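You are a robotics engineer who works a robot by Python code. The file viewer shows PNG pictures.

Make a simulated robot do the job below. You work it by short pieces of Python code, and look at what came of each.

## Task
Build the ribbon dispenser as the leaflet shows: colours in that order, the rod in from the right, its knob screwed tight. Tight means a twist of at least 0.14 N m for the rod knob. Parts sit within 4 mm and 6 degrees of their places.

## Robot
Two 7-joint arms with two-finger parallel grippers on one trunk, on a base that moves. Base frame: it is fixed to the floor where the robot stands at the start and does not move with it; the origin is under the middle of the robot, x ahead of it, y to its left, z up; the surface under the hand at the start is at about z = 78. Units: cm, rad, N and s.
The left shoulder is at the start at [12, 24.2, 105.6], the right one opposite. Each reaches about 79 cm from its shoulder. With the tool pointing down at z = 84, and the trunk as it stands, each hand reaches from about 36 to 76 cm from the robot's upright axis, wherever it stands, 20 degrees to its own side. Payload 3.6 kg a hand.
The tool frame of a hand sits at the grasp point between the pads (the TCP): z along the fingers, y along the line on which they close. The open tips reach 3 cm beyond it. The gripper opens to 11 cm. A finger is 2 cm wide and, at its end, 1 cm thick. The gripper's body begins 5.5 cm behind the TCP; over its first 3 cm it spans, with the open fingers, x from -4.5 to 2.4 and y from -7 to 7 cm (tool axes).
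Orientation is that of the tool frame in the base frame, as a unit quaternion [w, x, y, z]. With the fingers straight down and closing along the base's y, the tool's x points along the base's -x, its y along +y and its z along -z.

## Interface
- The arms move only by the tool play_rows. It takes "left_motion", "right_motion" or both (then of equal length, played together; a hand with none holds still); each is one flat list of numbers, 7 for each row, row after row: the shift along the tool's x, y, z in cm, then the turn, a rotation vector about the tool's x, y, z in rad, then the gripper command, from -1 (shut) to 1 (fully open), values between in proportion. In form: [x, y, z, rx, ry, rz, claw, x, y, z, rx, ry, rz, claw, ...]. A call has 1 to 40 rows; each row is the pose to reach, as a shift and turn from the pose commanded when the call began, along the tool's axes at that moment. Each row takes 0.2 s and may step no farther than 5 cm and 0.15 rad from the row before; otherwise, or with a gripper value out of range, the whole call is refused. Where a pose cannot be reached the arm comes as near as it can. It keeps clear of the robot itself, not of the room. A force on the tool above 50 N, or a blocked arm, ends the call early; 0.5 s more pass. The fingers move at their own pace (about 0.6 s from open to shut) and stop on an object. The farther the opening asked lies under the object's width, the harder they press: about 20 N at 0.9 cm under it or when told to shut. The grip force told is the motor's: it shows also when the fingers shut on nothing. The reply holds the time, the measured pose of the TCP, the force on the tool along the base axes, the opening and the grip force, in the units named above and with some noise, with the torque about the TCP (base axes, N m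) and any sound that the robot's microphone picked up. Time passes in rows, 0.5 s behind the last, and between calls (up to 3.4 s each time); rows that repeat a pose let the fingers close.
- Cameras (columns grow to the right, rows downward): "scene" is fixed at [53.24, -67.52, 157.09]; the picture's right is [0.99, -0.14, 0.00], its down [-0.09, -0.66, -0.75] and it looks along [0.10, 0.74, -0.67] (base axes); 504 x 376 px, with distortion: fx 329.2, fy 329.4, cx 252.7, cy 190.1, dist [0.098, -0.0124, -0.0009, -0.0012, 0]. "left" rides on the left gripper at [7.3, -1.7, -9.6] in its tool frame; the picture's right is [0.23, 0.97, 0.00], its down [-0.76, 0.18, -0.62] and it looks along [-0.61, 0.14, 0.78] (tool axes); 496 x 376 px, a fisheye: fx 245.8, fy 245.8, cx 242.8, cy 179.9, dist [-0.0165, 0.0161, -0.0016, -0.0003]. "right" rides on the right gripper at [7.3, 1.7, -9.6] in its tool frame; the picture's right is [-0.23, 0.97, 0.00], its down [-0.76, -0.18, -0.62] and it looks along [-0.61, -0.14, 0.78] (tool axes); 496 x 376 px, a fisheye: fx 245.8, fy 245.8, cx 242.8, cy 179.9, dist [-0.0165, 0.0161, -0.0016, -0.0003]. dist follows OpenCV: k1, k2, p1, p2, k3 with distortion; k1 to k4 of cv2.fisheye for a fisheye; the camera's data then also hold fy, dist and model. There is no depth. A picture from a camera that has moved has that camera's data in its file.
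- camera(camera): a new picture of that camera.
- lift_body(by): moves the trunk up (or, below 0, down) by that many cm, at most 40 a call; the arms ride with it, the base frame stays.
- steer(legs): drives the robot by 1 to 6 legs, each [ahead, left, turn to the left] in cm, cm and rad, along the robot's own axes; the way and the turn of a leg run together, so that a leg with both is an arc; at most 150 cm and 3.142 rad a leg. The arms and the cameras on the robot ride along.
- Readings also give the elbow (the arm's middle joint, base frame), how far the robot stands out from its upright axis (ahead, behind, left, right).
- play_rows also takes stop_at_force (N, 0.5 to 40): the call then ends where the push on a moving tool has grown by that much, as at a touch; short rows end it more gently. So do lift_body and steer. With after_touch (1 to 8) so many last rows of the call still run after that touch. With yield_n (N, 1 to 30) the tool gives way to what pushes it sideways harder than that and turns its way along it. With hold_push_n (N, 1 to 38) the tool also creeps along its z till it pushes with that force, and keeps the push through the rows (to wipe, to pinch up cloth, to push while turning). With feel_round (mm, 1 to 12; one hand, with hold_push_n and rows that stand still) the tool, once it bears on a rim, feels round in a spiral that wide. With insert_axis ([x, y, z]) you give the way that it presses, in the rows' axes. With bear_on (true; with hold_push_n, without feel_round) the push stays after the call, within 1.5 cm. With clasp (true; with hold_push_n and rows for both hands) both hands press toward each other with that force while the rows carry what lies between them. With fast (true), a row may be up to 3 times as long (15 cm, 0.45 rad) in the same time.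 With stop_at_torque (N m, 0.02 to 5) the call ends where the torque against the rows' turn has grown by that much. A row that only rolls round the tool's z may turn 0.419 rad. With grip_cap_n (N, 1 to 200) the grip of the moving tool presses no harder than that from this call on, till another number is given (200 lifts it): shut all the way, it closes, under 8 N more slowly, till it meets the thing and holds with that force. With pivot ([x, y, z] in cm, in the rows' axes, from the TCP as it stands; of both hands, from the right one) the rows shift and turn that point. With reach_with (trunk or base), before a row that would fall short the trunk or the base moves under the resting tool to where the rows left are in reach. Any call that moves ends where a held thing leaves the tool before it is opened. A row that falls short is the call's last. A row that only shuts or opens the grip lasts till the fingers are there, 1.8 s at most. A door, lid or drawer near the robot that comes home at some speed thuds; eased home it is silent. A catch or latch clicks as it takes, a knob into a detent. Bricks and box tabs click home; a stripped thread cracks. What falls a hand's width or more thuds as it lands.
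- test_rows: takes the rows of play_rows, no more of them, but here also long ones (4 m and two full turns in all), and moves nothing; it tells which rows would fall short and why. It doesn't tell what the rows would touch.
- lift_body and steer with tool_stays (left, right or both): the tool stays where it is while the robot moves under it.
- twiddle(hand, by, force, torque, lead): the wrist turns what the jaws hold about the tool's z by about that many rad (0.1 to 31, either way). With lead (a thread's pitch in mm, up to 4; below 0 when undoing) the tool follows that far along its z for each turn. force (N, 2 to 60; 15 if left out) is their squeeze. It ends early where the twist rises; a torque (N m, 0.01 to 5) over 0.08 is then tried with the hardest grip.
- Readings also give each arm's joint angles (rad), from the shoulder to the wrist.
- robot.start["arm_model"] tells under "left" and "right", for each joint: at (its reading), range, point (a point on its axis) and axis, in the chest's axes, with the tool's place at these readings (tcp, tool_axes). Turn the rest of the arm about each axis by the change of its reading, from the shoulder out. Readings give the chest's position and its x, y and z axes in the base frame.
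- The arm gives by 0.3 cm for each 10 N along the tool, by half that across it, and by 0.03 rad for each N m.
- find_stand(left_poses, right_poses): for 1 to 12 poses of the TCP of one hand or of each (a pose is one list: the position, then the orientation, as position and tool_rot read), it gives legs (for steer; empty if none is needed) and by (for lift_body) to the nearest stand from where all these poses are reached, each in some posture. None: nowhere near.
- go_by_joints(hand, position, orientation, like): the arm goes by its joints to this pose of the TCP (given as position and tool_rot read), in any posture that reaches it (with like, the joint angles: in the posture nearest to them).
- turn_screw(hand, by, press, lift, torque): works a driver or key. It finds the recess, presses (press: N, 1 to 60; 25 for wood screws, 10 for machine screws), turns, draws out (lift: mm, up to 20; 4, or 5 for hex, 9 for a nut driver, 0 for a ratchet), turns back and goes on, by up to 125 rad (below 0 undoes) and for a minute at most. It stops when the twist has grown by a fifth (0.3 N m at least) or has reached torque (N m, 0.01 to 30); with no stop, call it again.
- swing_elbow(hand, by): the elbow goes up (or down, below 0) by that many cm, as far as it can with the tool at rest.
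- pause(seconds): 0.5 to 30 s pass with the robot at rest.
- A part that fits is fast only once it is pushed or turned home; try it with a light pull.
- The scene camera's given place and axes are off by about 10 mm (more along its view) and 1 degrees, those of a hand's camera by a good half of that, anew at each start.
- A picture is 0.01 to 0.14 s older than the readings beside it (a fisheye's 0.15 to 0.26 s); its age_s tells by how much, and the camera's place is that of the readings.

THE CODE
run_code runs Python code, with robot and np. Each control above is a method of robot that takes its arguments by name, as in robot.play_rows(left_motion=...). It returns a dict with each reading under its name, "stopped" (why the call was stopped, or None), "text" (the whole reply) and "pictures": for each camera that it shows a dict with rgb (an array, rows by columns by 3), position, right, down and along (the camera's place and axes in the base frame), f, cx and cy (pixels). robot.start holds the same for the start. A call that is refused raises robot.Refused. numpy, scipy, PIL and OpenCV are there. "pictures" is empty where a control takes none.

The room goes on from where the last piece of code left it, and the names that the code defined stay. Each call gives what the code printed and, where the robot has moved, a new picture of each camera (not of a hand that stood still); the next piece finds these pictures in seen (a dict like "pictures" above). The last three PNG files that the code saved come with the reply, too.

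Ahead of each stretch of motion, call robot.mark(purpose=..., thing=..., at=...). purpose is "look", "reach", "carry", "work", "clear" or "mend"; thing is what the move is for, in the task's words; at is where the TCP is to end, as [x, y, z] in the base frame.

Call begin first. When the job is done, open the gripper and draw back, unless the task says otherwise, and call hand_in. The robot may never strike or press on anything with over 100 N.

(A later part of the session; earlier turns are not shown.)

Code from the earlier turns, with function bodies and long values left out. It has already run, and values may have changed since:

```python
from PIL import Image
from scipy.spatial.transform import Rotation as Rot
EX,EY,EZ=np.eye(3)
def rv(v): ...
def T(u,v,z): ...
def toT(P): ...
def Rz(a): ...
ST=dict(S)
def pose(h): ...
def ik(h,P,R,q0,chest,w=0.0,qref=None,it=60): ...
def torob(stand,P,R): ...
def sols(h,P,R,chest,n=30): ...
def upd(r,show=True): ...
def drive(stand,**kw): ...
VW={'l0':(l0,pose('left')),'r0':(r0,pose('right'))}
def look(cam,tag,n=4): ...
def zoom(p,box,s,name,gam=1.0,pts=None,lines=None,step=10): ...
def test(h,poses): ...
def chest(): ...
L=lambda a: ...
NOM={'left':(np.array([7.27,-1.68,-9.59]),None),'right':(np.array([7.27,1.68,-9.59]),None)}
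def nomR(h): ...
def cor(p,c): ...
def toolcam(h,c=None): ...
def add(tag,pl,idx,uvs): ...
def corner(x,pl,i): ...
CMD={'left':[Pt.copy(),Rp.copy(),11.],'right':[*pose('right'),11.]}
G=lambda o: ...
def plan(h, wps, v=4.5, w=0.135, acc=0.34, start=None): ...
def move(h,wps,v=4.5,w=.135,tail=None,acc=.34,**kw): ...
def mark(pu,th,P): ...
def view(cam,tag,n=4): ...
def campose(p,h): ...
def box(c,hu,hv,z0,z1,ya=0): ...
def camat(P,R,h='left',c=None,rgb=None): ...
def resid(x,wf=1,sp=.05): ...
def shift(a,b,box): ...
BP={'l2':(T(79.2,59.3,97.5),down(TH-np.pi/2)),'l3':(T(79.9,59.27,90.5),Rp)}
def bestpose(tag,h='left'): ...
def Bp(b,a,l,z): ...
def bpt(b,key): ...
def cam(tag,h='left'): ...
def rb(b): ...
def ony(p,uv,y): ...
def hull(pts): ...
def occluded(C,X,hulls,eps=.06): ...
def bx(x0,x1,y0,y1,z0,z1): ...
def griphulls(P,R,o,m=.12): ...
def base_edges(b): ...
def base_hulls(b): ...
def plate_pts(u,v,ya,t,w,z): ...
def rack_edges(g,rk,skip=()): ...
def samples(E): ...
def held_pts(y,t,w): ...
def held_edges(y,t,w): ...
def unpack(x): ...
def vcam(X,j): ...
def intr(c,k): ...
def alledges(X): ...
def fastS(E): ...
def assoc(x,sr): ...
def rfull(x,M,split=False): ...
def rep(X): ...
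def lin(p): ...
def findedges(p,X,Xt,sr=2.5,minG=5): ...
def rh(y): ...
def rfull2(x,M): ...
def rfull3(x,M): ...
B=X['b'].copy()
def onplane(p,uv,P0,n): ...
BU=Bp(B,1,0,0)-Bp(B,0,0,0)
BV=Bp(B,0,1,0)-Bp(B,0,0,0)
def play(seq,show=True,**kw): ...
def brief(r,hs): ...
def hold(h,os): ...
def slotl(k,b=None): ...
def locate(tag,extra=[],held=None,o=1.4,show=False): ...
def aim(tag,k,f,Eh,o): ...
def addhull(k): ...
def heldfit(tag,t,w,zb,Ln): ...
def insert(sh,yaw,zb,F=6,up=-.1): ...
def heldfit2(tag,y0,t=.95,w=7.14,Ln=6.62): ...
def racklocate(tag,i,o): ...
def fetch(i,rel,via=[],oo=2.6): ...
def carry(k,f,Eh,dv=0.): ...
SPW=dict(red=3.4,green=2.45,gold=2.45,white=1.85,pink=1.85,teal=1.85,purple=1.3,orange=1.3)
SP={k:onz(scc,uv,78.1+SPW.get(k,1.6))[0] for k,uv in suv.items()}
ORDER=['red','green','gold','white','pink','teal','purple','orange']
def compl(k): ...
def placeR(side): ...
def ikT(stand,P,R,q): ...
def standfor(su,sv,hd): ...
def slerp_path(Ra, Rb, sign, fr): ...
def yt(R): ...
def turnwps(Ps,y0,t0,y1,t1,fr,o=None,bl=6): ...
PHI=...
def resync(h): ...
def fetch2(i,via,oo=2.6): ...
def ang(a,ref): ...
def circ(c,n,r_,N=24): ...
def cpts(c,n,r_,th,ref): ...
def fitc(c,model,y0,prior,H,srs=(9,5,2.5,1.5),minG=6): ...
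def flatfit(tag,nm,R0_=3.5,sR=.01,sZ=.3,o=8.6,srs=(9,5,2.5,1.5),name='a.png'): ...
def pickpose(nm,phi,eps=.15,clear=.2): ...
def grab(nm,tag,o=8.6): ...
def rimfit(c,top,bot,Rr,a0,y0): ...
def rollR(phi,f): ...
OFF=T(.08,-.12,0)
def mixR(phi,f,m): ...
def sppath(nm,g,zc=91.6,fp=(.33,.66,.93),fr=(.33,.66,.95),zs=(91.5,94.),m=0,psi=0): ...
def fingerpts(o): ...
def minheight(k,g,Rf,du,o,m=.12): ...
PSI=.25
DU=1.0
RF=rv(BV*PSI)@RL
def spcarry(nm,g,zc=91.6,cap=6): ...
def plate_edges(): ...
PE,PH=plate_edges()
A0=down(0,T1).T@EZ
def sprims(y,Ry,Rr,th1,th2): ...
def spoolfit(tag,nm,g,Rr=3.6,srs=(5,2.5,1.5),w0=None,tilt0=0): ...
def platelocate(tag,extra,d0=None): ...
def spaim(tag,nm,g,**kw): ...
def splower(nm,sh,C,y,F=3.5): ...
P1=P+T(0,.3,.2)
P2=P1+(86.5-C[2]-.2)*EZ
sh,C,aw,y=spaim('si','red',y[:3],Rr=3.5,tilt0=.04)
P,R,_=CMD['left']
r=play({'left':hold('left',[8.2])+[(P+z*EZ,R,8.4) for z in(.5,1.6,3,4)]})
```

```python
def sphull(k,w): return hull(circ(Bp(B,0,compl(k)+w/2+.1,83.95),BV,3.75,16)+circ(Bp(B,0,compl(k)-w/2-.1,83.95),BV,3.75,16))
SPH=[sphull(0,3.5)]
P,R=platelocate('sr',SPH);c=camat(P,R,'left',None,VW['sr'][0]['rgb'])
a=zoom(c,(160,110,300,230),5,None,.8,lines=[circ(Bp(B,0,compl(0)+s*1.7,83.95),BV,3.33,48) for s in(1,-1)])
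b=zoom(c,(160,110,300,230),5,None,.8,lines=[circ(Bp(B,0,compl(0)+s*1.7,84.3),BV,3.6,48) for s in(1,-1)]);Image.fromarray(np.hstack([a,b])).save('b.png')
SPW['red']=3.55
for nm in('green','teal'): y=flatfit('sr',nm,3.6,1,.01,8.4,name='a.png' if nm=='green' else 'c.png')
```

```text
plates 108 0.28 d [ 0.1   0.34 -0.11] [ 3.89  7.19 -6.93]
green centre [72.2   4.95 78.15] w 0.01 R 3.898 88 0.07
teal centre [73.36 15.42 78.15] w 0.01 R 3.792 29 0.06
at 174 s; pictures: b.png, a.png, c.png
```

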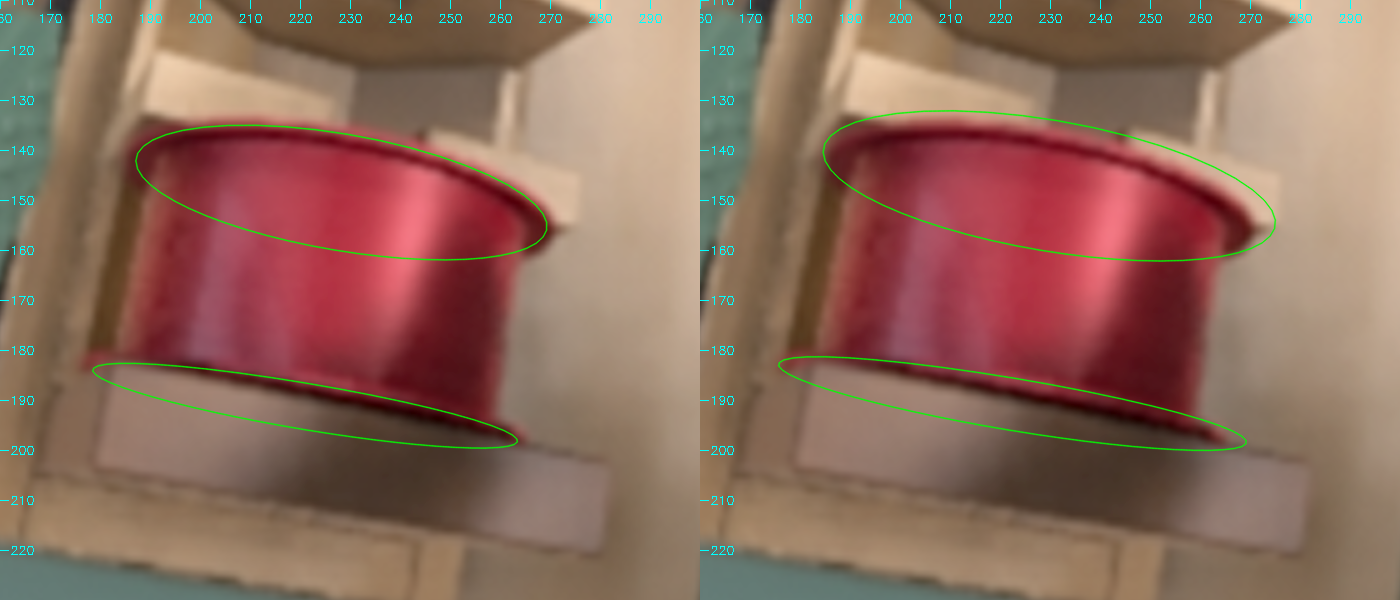

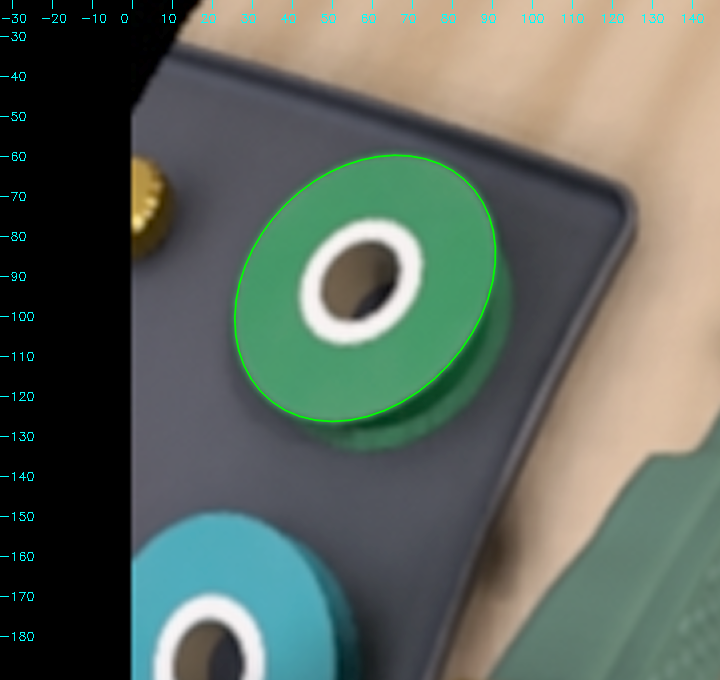

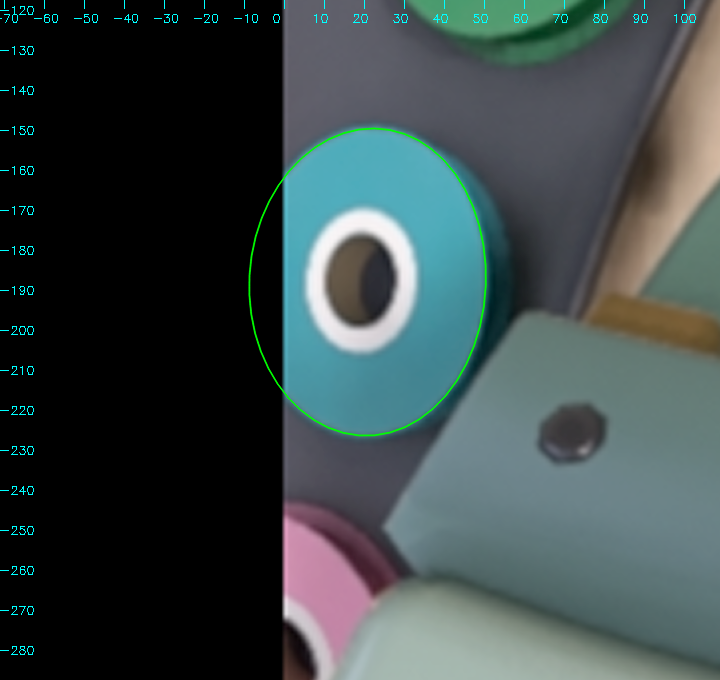

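```python
def handpts(o,h='left'):
    s=-1 if h=='left' else 1;pts=[]
    for sg in(-1,1):
        pts+=[(x,sg*y,z) for x in(-1,1) for y in(o/2,o/2+1.1) for z in(3,1.5,0,-2,-4)]
    pts+=[(x,y,z) for x in(-2.4,2.4) for y in np.linspace(-7,7,8) for z in(-5.5,-9.5)]+[(-4.5,y,z) for y in(-2.2,0,2.2) for z in(-5.8,-8,-10.5)]
    cR=nomR(h);pts+=[NOM[h][0]+np.array(p)@cR for p in bx(-1.5,1.5,-1.5,1.5,-3,.3)]
    pts+=[(4.2*np.cos(t),4.2*np.sin(t),z) for t in np.linspace(0,6.28,12) for z in(-11,-14,-19,-22)]
    return np.array(pts,float)
ONTRAY=set(ORDER[1:])
def clearance(X,skip=(),disp=True):
    X=np.atleast_2d(X);t=toT(X);d={'table':t[:,2]-78.3}
    def bd(lo,hi): return np.linalg.norm(np.maximum(np.maximum(np.array(lo)-t,t-np.array(hi)),0),axis=1)
    if disp: d['disp']=np.minimum(bd((50.3,-14.9,70),(58,14.2,87.6)),bd((49,-16.5,70),(59.3,16,81)))
    for nm in list(ONTRAY)+['knob']:
        if nm in skip: continue
        r_=np.linalg.norm(X[:,:2]-SP[nm][:2],axis=1)-(3.5 if nm!='knob' else 1.5);d[nm]=np.hypot(np.maximum(r_,0),np.maximum(X[:,2]-78.3-SPW.get(nm,1.8),0))
    d['rod']=bd((46,44,70),(81,48,82.4))
    k=min(d,key=lambda k:d[k].min());return round(float(d[k].min()),1),k
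def pathclear(s1,h='left',skip=(),extra=None,disp=True):
    out=[clearance(P+(handpts(max(o,0),h) if extra is None else np.r_[handpts(6.5,h),extra])@R.T,skip,disp) for P,R,o in s1];i=int(np.argmin([o[0] for o in out]));print('clear',out[i],'row',i,[o[0] for o in out]);return out[i][0]
def spfetch(nm,pre=[],start=None):
    phi=PHI[nm];Pk,Rk,g=pickpose(nm,phi);Ph=Pk+5*EZ;P=(start or CMD['left'])[0]
    mid=[P+(Ph-P)*f for f in(.2,.6,.92)]
    for m_,z in zip(mid,(93.5,92,88.5)): m_[2]=z
    wps=[(m_,rv(BV*PSI*f)@rollR(phi,f),8.4,6) for m_,f in zip(mid,(.85,.5,.12))]+[(Ph,Rk,8.4)]
    s1=plan('left',wps,v=3.8,w=.147,start=start);s1=pre+s1+[s1[-1]];rr=test('left',s1+[(Pk,Rk)]);print(len(s1))
    cl=pathclear(s1[len(pre):],skip=(nm,));pathclear([(Pk,Rk,8.4)],skip=(nm,))
    if 'every' not in rr['text'] or cl<1: raise Exception('reach')
    mark('reach',nm+' spool',Pk);r=play({'left':s1});look('left','s0');BP['s0']=tuple(CMD['left'][:2])
    return flatfit('s0',nm,3.5,.001,.5,8.4)
SP['green']=T(70.9,5.95,80.7);SPW.update(green=2.55,gold=2.55,white=1.95,pink=1.95,teal=1.95,purple=1.35,orange=1.35);ZT=78.25
y=spfetch('green')
```

```text
every row is in reach
23
clear (1.3, 'disp') row 0 [1.3, 1.8, 2.5, 3.1, 3.5, 3.8, 4.2, 4.5, 4.7, 5.0, 5.2, 5.2, 5.2, 5.3, 5.4, 5.5, 5.7, 5.9, 5.9, 5.5, 4.8, 4.3, 4.3]
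clear (0.1, 'table') row 0 [0.1]
t 178.8 stopped: 
   left T [71.11  7.41 86.25] F [ 0.12  0.08 -0.1 ] M [ 0.01 -0.    0.01] open 8.39 0.0 q [ 1.73  0.75 -1.54  1.47  2.27 -1.09 -0.49]
green centre [71.06  5.82 78.31] w 2.33 R 3.500 83 0.14
at 179 s; pictures: scene, left, a.png
```

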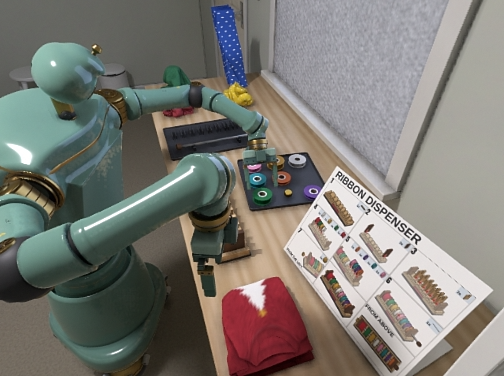

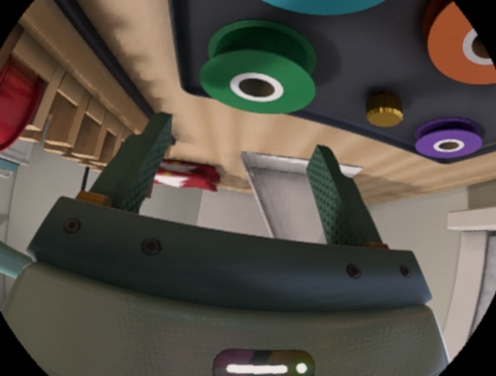

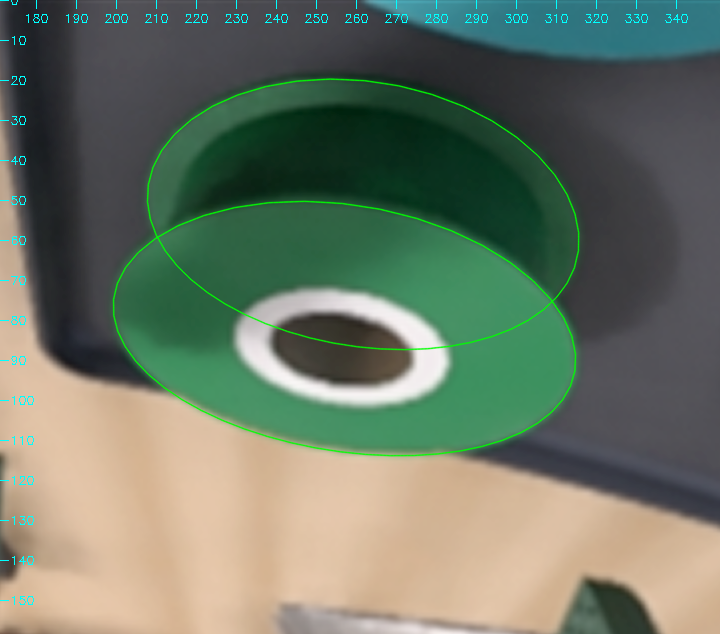

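```python
def grab(nm,y,o=7.8,clear=.22):
    global ZT
    SP[nm]=y[:3]+y[3]*EZ;ZT=y[2]-.14;SPW[nm]=y[3]+.14
    Pk,Rk,g=pickpose(nm,PHI[nm],.15,clear);Pb,_=bestpose('s0');Pc=CMD['left'][0]+(Pk-Pb);P1=Pc+3.4*EZ
    r=play({'left':plan('left',[(P1,Rk,o,1),(Pc,Rk,o)],v=1.3,acc=.4)+[(Pc,Rk,0)]*3},grip_cap_n=7)
    look('left','sg');BP['sg']=tuple(CMD['left'][:2]);ONTRAY.discard(nm);assert not r['stopped'] and 6<ST['left_opening']<7.2
    y2,a,rims=spoolfit('sg',nm,g+.07*A0,3.5,w0=SPW[nm]-.14);print('planned',g+.07*A0)
    c=toolcam('left');c['rgb']=VW['sg'][0]['rgb'];zoom(c,(150,70,340,220),4,'b.png',.7,lines=rims);return y2
def spoolfit(tag,nm,g,Rr=3.5,srs=(4,2.5,1.5),w0=None,tilt0=0):
    c=toolcam('left');c['rgb']=VW[tag][0]['rgb'];o=ST['left_opening'];w0=w0 or SPW[nm]-.14
    th1=np.r_[np.linspace(-1.5,1.5,30),np.linspace(1.75,4.55,24)];th2=np.linspace(-1.6,1.6,36)
    y,n,e=fitc(c,lambda y:sprims(y,y[6],Rr,th1,th2)[:2],[*g,w0,tilt0,0,o/2+.08],lambda y:[y[1]/.05*.5,(y[3]-w0)/.03*.5,y[4]/.05*.5,y[5]/.01*.5,(y[6]-o/2-.08)/.03*.5],griphulls(np.zeros(3),np.eye(3),o+.2),srs)
    a=sprims(y,y[6],Rr,th1,th2)[2];print('in hand',y[:3],'w %.2f tilt %.3f %.3f Ry %.2f'%tuple(y[3:]),n,round(e,2))
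    th=np.linspace(0,2*np.pi,49);Xs=sprims(y,y[6],Rr,th,th)[0]
    return y,a,[Xs[:49],Xs[49:]]
def spcarry(nm,g,zc=90.2,cap=7):
    k=ORDER.index(nm);P,R,_=CMD['left'];phi=PHI[nm];Ph=Bp(B,DU,compl(k),zc)+OFF-RF@g
    P1=P+6*EZ;mid=[P1+(Ph-P1)*f for f in(.15,.5,.9)]
    for m_,z in zip(mid,(91,94,94)): m_[2]=z
    wps=[(P1,R,0,3)]+[(m_,rv(BV*PSI*f)@rollR(phi,f),0,8) for m_,f in zip(mid,(.2,.55,.92))]+[(Ph+1.2*EZ,RF,0,1),(Ph,RF,0)]
    s1=plan('left',wps,v=3.5,w=.147,acc=.25);s1=s1+[s1[-1]];rr=test('left',s1+[(Ph-4.8*EZ,RF)]);print(len(s1))
    ex=np.array(circ(g+A0*SPW[nm]/2,A0,3.5,16)+circ(g-A0*SPW[nm]/2,A0,3.5,16))
    cl=pathclear(s1[3:-4],extra=ex)
    if 'every' not in rr['text'] or cl<.5: raise Exception('reach')
    mark('carry',nm+' spool',Ph-4.5*EZ);r=play({'left':s1},grip_cap_n=cap)
    look('left','sh');BP['sh']=tuple(CMD['left'][:2])
def spaim(tag,nm,g,**kw):
    k=ORDER.index(nm);y,a,rims=spoolfit(tag,nm,g,**kw);P,R=bestpose(tag)
    P,R=platelocate(tag,SPH+[hull(P+(np.concatenate(rims)-y[:3])@R.T*1.08+R@y[:3])])
    aw=R@a;C=P+R@y[:3]-.07*aw;sh=Bp(B,DU,compl(k),C[2])-C
    print('centre',toT(C),'shift',toT(sh),'axis err u %.3f z %.3f'%(aw@BU,aw[2]))
    zoom(camat(P,R,'left',None,VW[tag][0]['rgb']),(130,0,390,260),4.5,'a.png',.8,lines=[e[:2] for e in PE]+[P+q@R.T for q in rims])
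    return sh,C,aw,y
OFF=T(0,-.4,0)
y=grab('green',y);spcarry('green',y[:3]);sh,C,aw,y=spaim('sh','green',y[:3])
```

```text
t 182.3 stopped: 
   left T [71.41  7.27 81.27] F [-0.08  0.25  3.98] M [ 0.    0.02 -0.05] open 6.68 5.2 q [ 1.62  0.72 -1.52  1.41  2.22 -1.02 -0.58]
in hand [0.17 0.   2.17] w 2.34 tilt 0.004 0.001 Ry 3.33 51 0.11
planned [0.12 0.   2.29]
every row is in reach
26
clear (1.2, 'disp') row 18 [5.5, 6.4, 6.9, 6.3, 6.0, 5.7, 5.4, 4.9, 4.4, 3.9, 3.4, 3.0, 2.6, 2.2, 1.9, 1.7, 1.5, 1.4, 1.2]
t 187.6 stopped: 
   left T [55.58  8.18 91.52] F [-0.12 -0.08  0.  ] M [ 0.    0.01 -0.02] open 6.63 5.0 q [ 1.36  0.9  -1.04  2.13  1.95 -1.17 -2.81]
in hand [ 0.39 -0.04  1.85] w 2.34 tilt 0.012 0.004 Ry 3.22 67 0.18
plates 98 0.29 d [-0.02  0.27  0.28] [ 0.14  1.91 -0.5 ]
centre [55.32  6.62 90.86] shift [-0.13  0.06  0.  ] axis err u 0.002 z -0.015
at 188 s; pictures: scene, left, b.png, a.png
```

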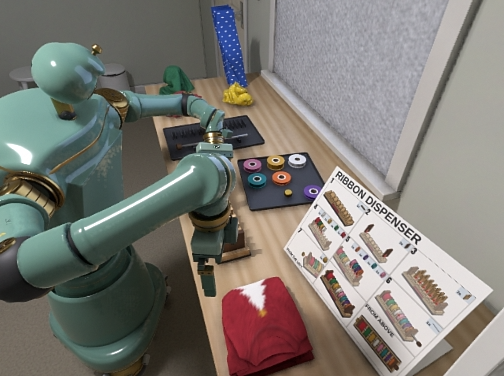

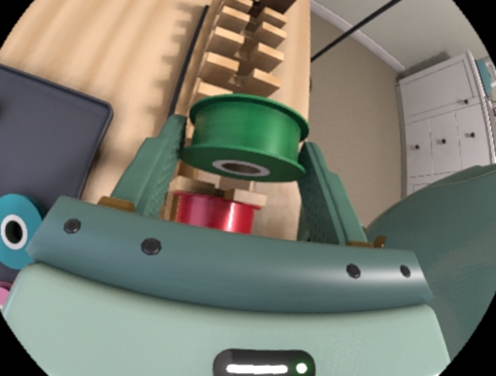

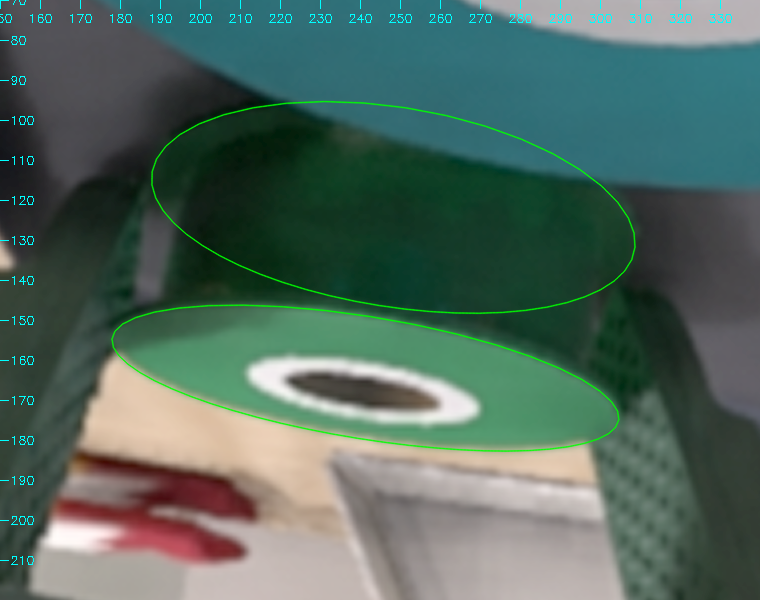

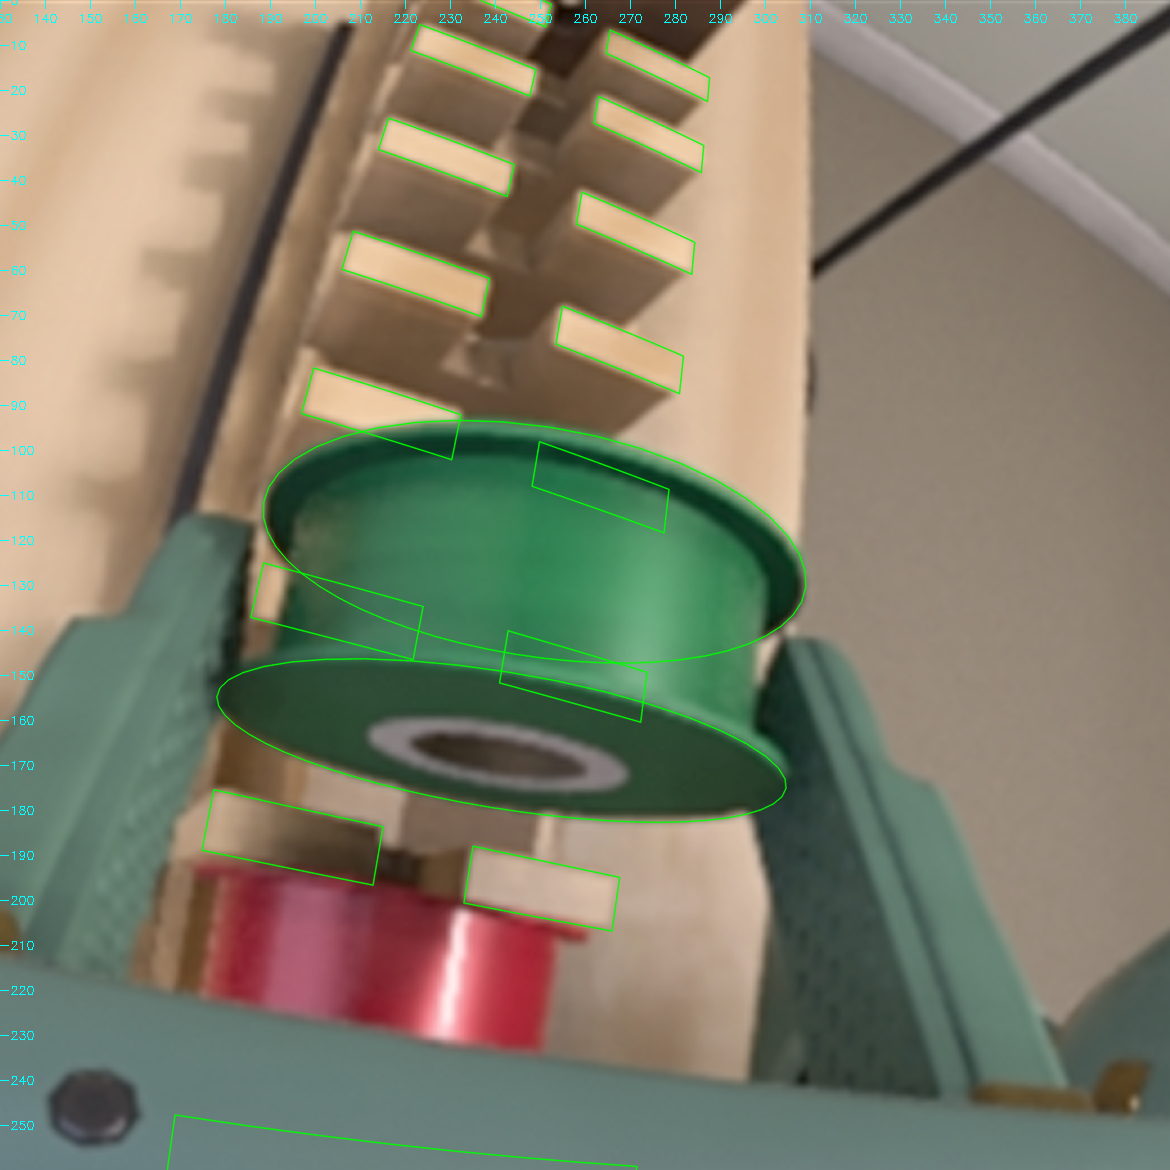

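```python
def spoolfit(tag,nm,g,Rr=3.5,srs=(2.5,1.5),w0=None,tilt0=0,lock=False):
    c=toolcam('left');c['rgb']=VW[tag][0]['rgb'];o=ST['left_opening'];w0=w0 or SPW[nm]-.14;g=np.array(g[:3])
    th1=np.r_[np.linspace(-1.5,1.5,30),np.linspace(1.75,4.55,30)];th2=np.r_[np.linspace(-1.75,-1.25,5),np.linspace(1.25,1.75,5)] if lock else np.linspace(-1.6,1.6,36)
    vd=g-c['position'];vd/=np.linalg.norm(vd)
    y,n,e=fitc(c,lambda y:sprims(y,y[6],Rr,th1,th2)[:2],[*g,w0,tilt0,0,o/2+.05],lambda y:[y[1]/.05*.5,(y[3]-w0)/.03*.5,y[4]/.05*.5,y[5]/.01*.5,(y[6]-o/2-.03)/.03*.5,((y[:3]-g)@vd)/(.03 if lock else .3)*.5],griphulls(np.zeros(3),np.eye(3),o+.2),srs)
    a=sprims(y,y[6],Rr,th1,th2)[2];print('in hand',y[:3],'w %.2f tilt %.3f %.3f Ry %.2f'%tuple(y[3:]),n,round(e,2))
    th=np.linspace(0,2*np.pi,49);Xs=sprims(y,y[6],Rr,th,th)[0]
    return y,a,[Xs[:49],Xs[49:]]
def spmouth(nm,g,sh,C,zm=89.15):
    P,R,_=CMD['left'];P1=P+sh+(zm-C[2])*EZ
    play({'left':[(P+.35*(P1-P),R,0),(P+.8*(P1-P),R,0),(P1,R,0),(P1,R,0)]});look('left','sh');BP['sh']=tuple(CMD['left'][:2])
    return spaim('sh',nm,g,lock=True)
gg=np.array([.2,0,2.12])
sh,C,aw,y=spaim('sh','green',gg,lock=True)
sh,C,aw,y=spmouth('green',gg,sh,C)
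```

```text
in hand [0.2  0.01 2.12] w 2.34 tilt 0.007 -0.000 Ry 3.32 54 0.17
plates 99 0.3 d [-0.02  0.28  0.28] [ 0.06  1.93 -0.44]
centre [55.19  6.55 90.56] shift [-0.01  0.13  0.  ] axis err u 0.001 z -0.010
t 188.6 stopped: 
   left T [55.46  8.29 90.08] F [-0.53 -0.1   0.2 ] M [ 0.04  0.   -0.01] open 6.64 5.7 q [ 1.33  0.9  -1.05  2.13  1.92 -1.15 -2.83]
in hand [ 0.2  -0.    2.12] w 2.33 tilt 0.007 0.001 Ry 3.32 55 0.14
plates 92 0.33 d [-0.07  0.29 -0.11] [ 0.47  2.84 -2.06]
centre [55.11  6.69 88.73] shift [ 0.08 -0.    0.  ] axis err u 0.001 z -0.008
at 189 s; pictures: scene, left, a.png
```

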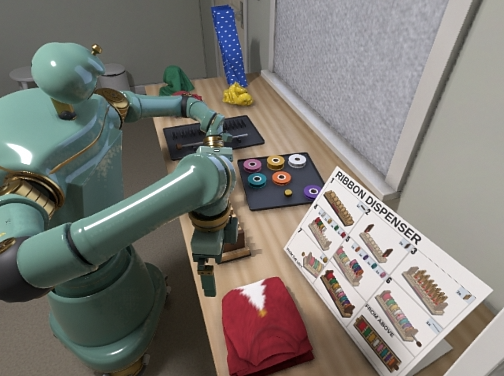

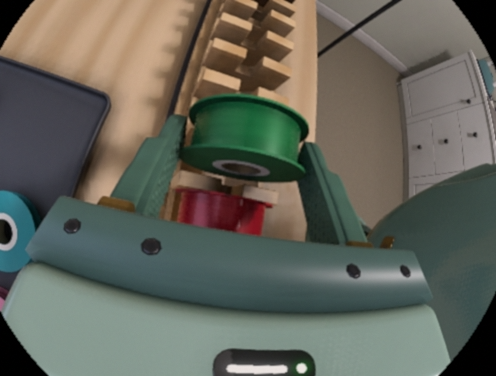

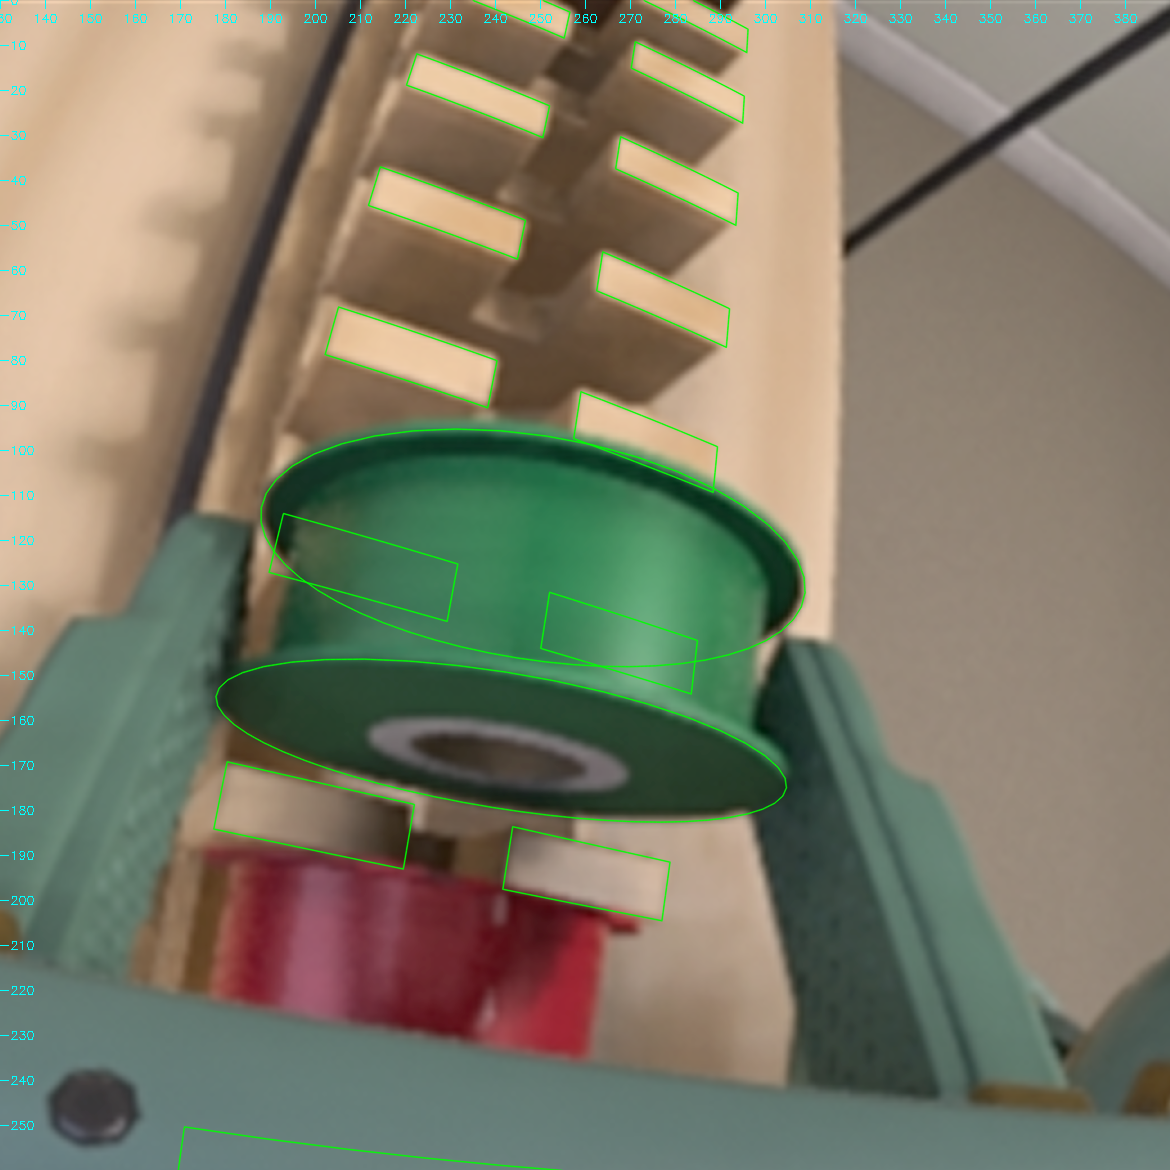

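```python
r=splower('green',sh,C,y)
```

```text
centre to 85.22
every row is in reach
t 191.0 stopped: 
   left T [55.51  8.28 86.65] F [-2.35 -0.04  2.3 ] M [0.02 0.07 0.03] open 6.63 6.1 q [ 1.24  0.9  -1.06  2.11  1.85 -1.1  -2.9 ]
centre at 85.22 [42.86, 59.86, 94.4]
at 191 s; pictures: scene, left, b.png
```

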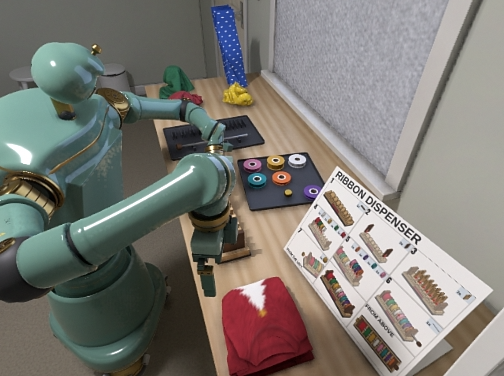

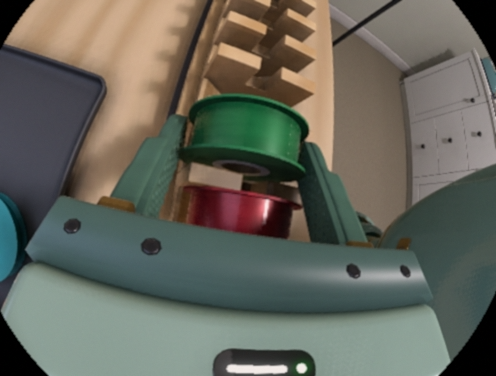

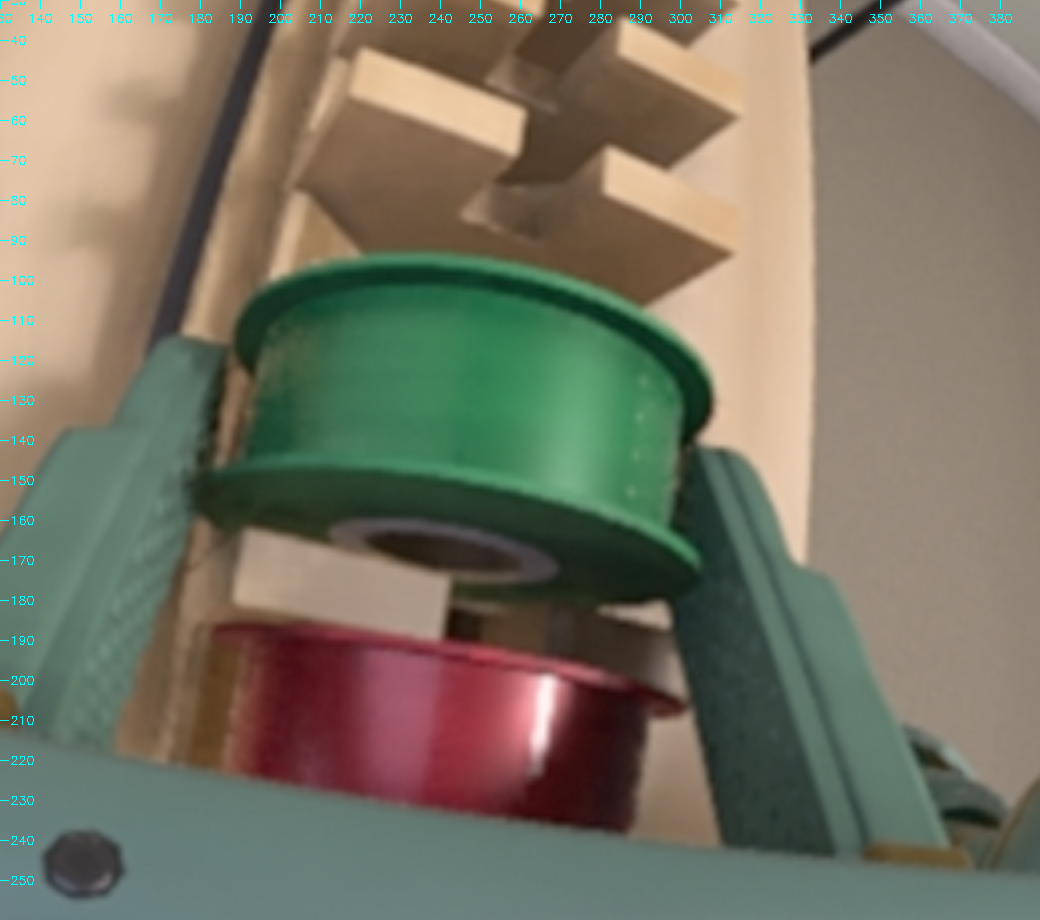

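```python
def release_and_fetch(prev,nm):
    P,R,_=CMD['left'];mark('clear',prev+' spool',P+5*EZ);SPH.append(sphull(ORDER.index(prev),SPW[prev]))
    pre=hold('left',[8.2])+[(P+z*EZ,R,8.4) for z in(.6,1.8,3.4)]
    play({'left':pre+[(P+4.4*EZ,R,8.4)]});look('left','sr');zoom(VW['sr'][0],(130,60,360,250),3.5,'c.png',.8)
    return spfetch(nm)
SP['gold']=SP['gold']+T(.2,-.25,0)
y=release_and_fetch('green','gold')
```

```text
t 193.3 stopped: 
   left T [55.51  8.1  90.88] F [ 0.14  0.18 -0.4 ] M [ 0.04 -0.02  0.  ] open 8.58 0.1 q [ 1.34  0.9  -1.03  2.13  1.93 -1.17 -2.8 ]
every row is in reach
25
clear (1.5, 'disp') row 0 [1.5, 2.5, 3.8, 4.6, 5.1, 5.8, 6.8, 6.8, 6.4, 6.2, 5.9, 5.6, 5.4, 5.1, 4.8, 4.6, 4.4, 4.3, 4.2, 4.1, 3.9, 3.6, 3.5, 3.4, 3.4]
clear (0.0, 'table') row 0 [0.0]
t 198.5 stopped: 
   left T [83.04 24.8  86.21] F [ 0.26  0.76 -0.5 ] M [ 0.01 -0.01 -0.02] open 8.39 0.1 q [ 1.65  0.99 -1.42  1.21  2.36 -1.18 -0.6 ]
gold centre [83.25 23.34 78.39] w 2.34 R 3.500 86 0.16
at 199 s; pictures: scene, left, c.png, a.png
```

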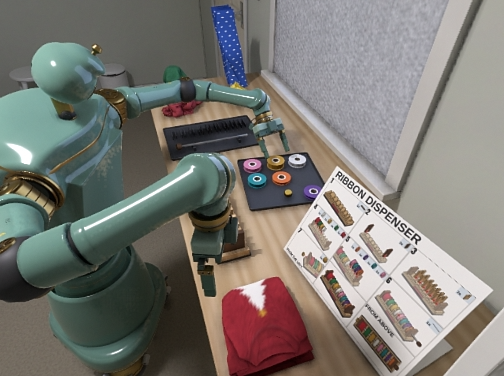

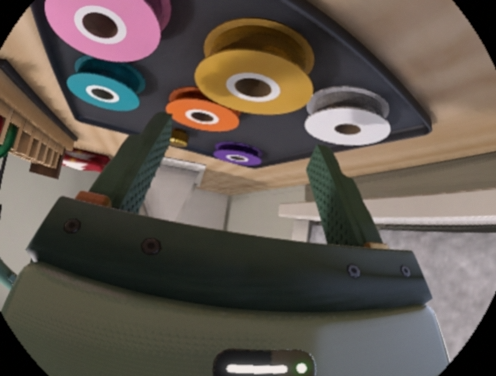

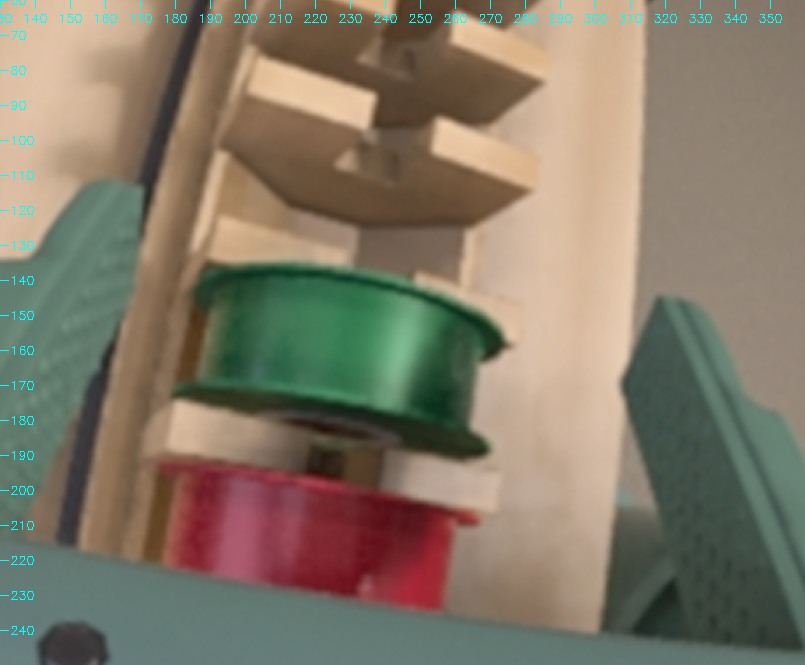

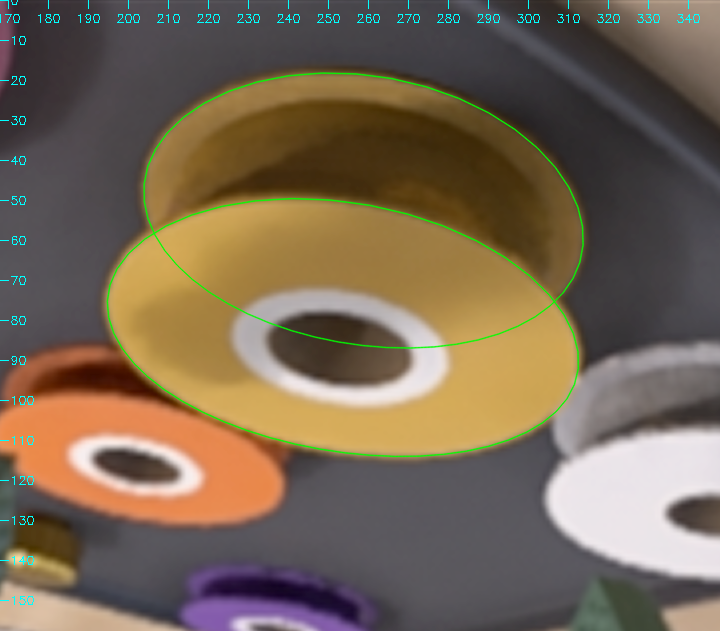

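```python
OFF=T(0,-.3,0)
def grab_to_mouth(nm,y,clear=.3):
    y=grab(nm,y,clear=clear);gg=y[:3].copy();spcarry(nm,gg,zc=89.9);sh,C,aw,y=spaim('sh',nm,gg,lock=True)
    assert np.linalg.norm(sh)<.7 and abs(aw[2])<.05
    return gg,sh,C,y
gg,sh,C,y=grab_to_mouth('gold',y)
sh,C,aw,y=spmouth('gold',gg,sh,C,89.2)
```

```text
t 202.0 stopped: 
   left T [83.05 24.84 81.34] F [-0.08 -0.15  0.35] M [ 0.01 -0.02 -0.01] open 6.66 5.3 q [ 1.55  0.96 -1.39  1.17  2.33 -1.1  -0.69]
in hand [0.12 0.02 2.3 ] w 2.34 tilt -0.001 -0.003 Ry 3.35 76 0.19
planned [0.17 0.   2.35]
every row is in reach
28
clear (1.0, 'disp') row 20 [4.8, 5.2, 5.6, 6.1, 6.4, 6.6, 6.8, 7.0, 7.3, 7.5, 7.8, 8.1, 7.4, 6.3, 5.2, 4.2, 3.2, 2.4, 1.9, 1.5, 1.0]
t 207.8 stopped: 
   left T [55.61  4.42 91.33] F [-0.06  0.22 -0.5 ] M [0.01 0.03 0.02] open 6.59 5.5 q [ 1.4   0.77 -1.07  2.06  1.87 -1.19 -2.73]
in hand [ 0.13 -0.01  2.32] w 2.31 tilt -0.006 -0.000 Ry 3.29 59 0.19
plates 93 0.32 d [-0.01  0.23  0.01] [-0.26  1.2  -5.54]
centre [55.2   2.76 89.92] shift [-0.04  0.14  0.  ] axis err u 0.007 z 0.003
t 208.8 stopped: 
   left T [55.59  4.44 90.7 ] F [0.26 0.76 0.1 ] M [ 0.04  0.   -0.01] open 6.59 5.3 q [ 1.38  0.78 -1.07  2.06  1.86 -1.18 -2.75]
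in hand [ 0.13 -0.01  2.32] w 2.31 tilt -0.006 -0.000 Ry 3.29 56 0.19
plates 89 0.31 d [ 0.01  0.37 -0.04] [-0.07  1.31 -4.69]
centre [55.19  3.01 89.16] shift [-0.03 -0.1   0.  ] axis err u 0.004 z 0.002
at 209 s; pictures: scene, left, b.png, a.png
```

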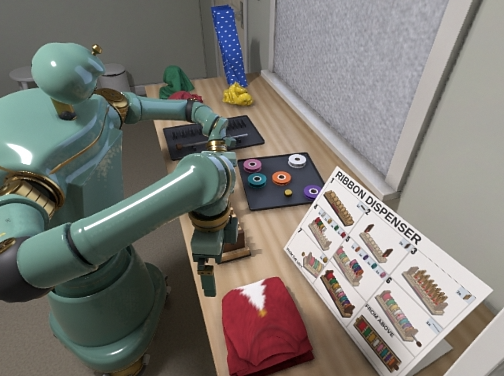

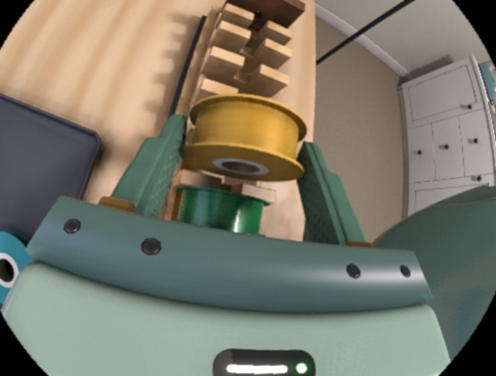

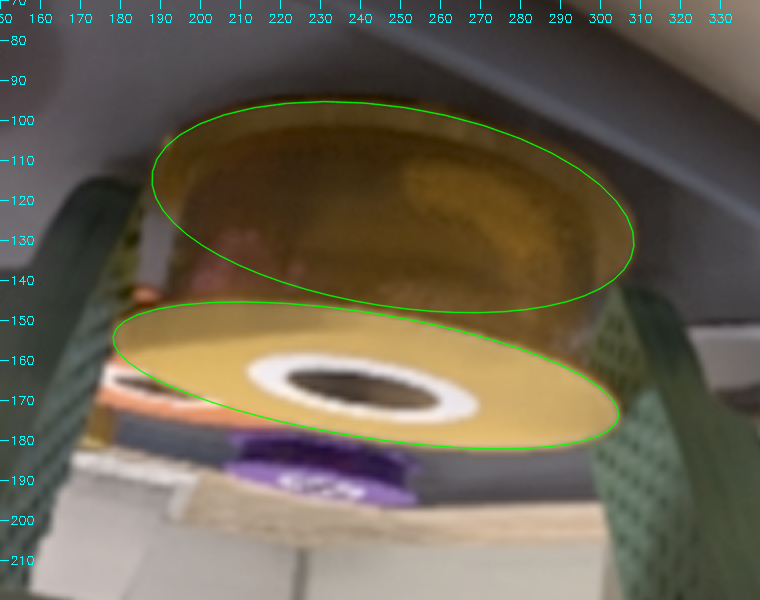

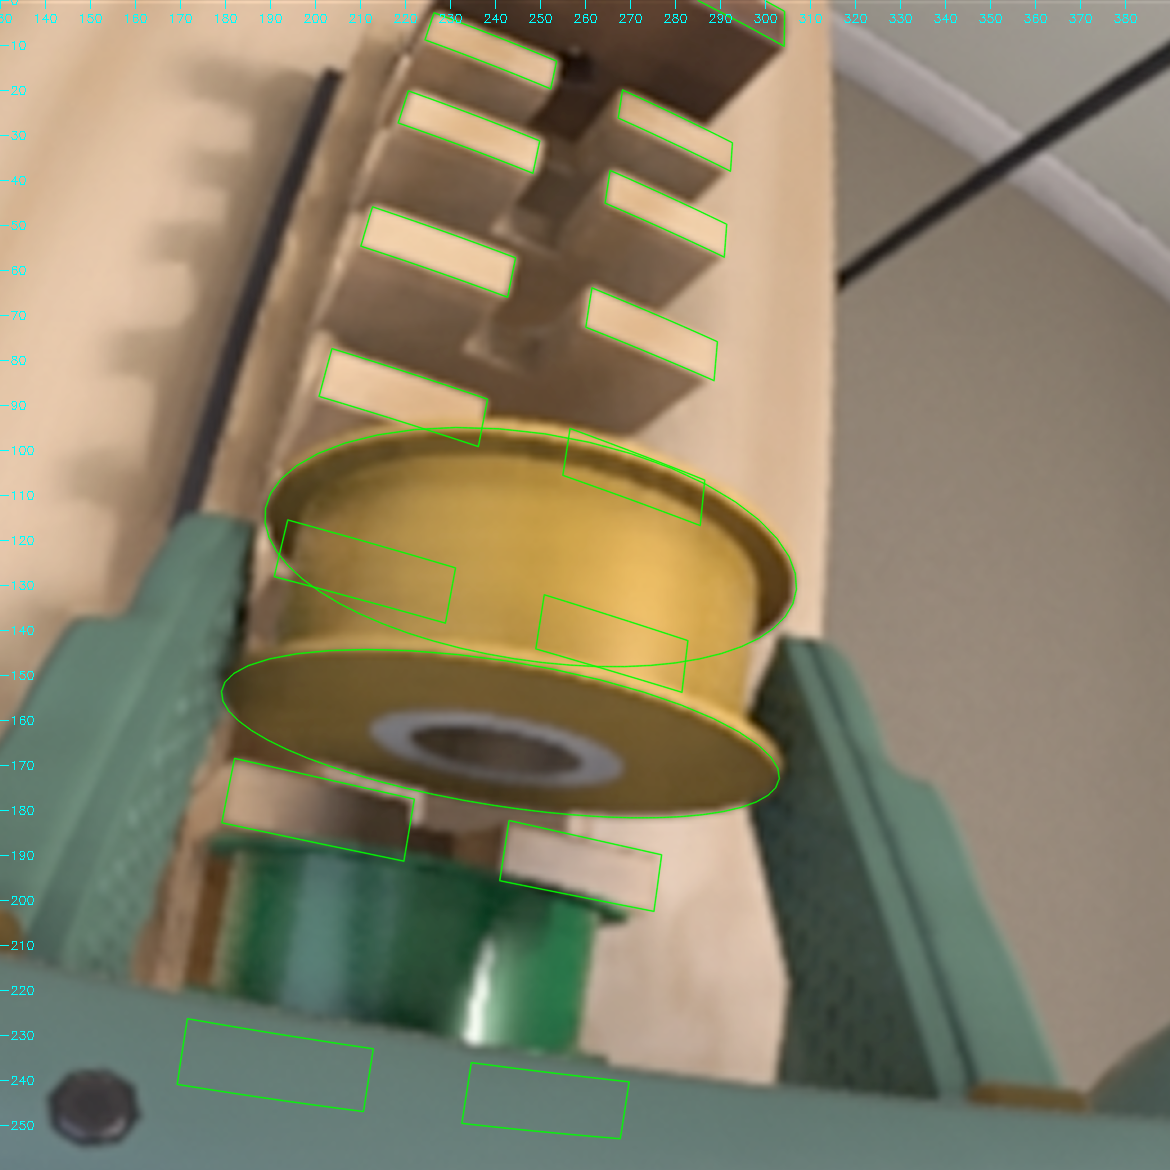

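```python
def splower(nm,sh,C,y,F=3.5):
    k=ORDER.index(nm);P,R,_=CMD['left'];zt=max(minheight(k,y[:3],R,DU,6.5)[0]+.08,85.35);P1=P+sh;P2=P1+(zt-C[2])*EZ;print('centre to',round(zt,2))
    s1=[(P1-.1*EZ,R,0)]+plan('left',[(P2,R,0)],v=.5,acc=.4,start=[P1-.1*EZ,R,0]);rr=test('left',s1)
    if 'every' not in rr['text']: raise Exception('reach')
    r=play({'left':s1},stop_at_force=F);zc=C[2]+ST['left_position'][2]-P[2];print('centre at',round(zc,2),ST['left_elbow'])
    look('left','si');BP['si']=tuple(CMD['left'][:2]);zoom(VW['si'][0],(130,60,360,250),3.5,'b.png',.8);return zc<zt+.4
ok=splower('gold',sh,C,y)
SP['white']=T(92.2,21.9,80.1)
if ok: y=release_and_fetch('gold','white')
```

```text
centre to 85.35
every row is in reach
t 211.6 stopped: stopped in row 11 (left hand): the force on the tool changed by as much as was asked; the commanded pose now l
   left T [55.36  4.45 86.97] F [0.75 0.67 0.  ] M [ 0.05 -0.   -0.01] open 6.59 5.7 q [ 1.29  0.78 -1.09  2.05  1.78 -1.13 -2.81]
centre at 85.55 [44.46, 56.9, 93.59]
t 213.2 stopped: 
   left T [55.41  4.39 91.49] F [-1.26 -0.15  0.4 ] M [-0.03 -0.   -0.01] open 8.38 0.0 q [ 1.4   0.77 -1.07  2.07  1.87 -1.2  -2.72]
left hand would fall short: row 24 (row 24: the arm is stretched; short by 1.3 cm and 4.206 rad; another posture of the arm reaches the last pose; with reach_with the robot looks for a place from which the rows are in reach)
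27
clear (1.5, 'disp') row 0 [1.5, 2.7, 4.0, 4.6, 5.4, 6.6, 7.3, 6.8, 6.5, 6.3, 6.2, 5.9, 5.7, 5.7, 5.7, 5.8, 5.5, 5.3, 5.2, 5.1, 5.0, 5.0, 5.0, 5.3, 5.2, 5.1, 5.1]
clear (0.1, 'table') row 0 [0.1]
Traceback (most recent call last):
  File "code92", line 10, in <module>
    if ok: y=release_and_fetch('gold','white')
             ~~~~~~~~~~~~~~~~~^^^^^^^^^^^^^^^^
  File "code90", line 6, in release_and_fetch
    return spfetch(nm)
  File "code86", line 29, in spfetch
    if 'every' not in rr['text'] or cl<1: raise Exception('reach')
                                          ^^^^^^^^^^^^^^^^^^^^^^^^
Exception: reach
at 213 s; pictures: scene, left, b.png, c.png
```

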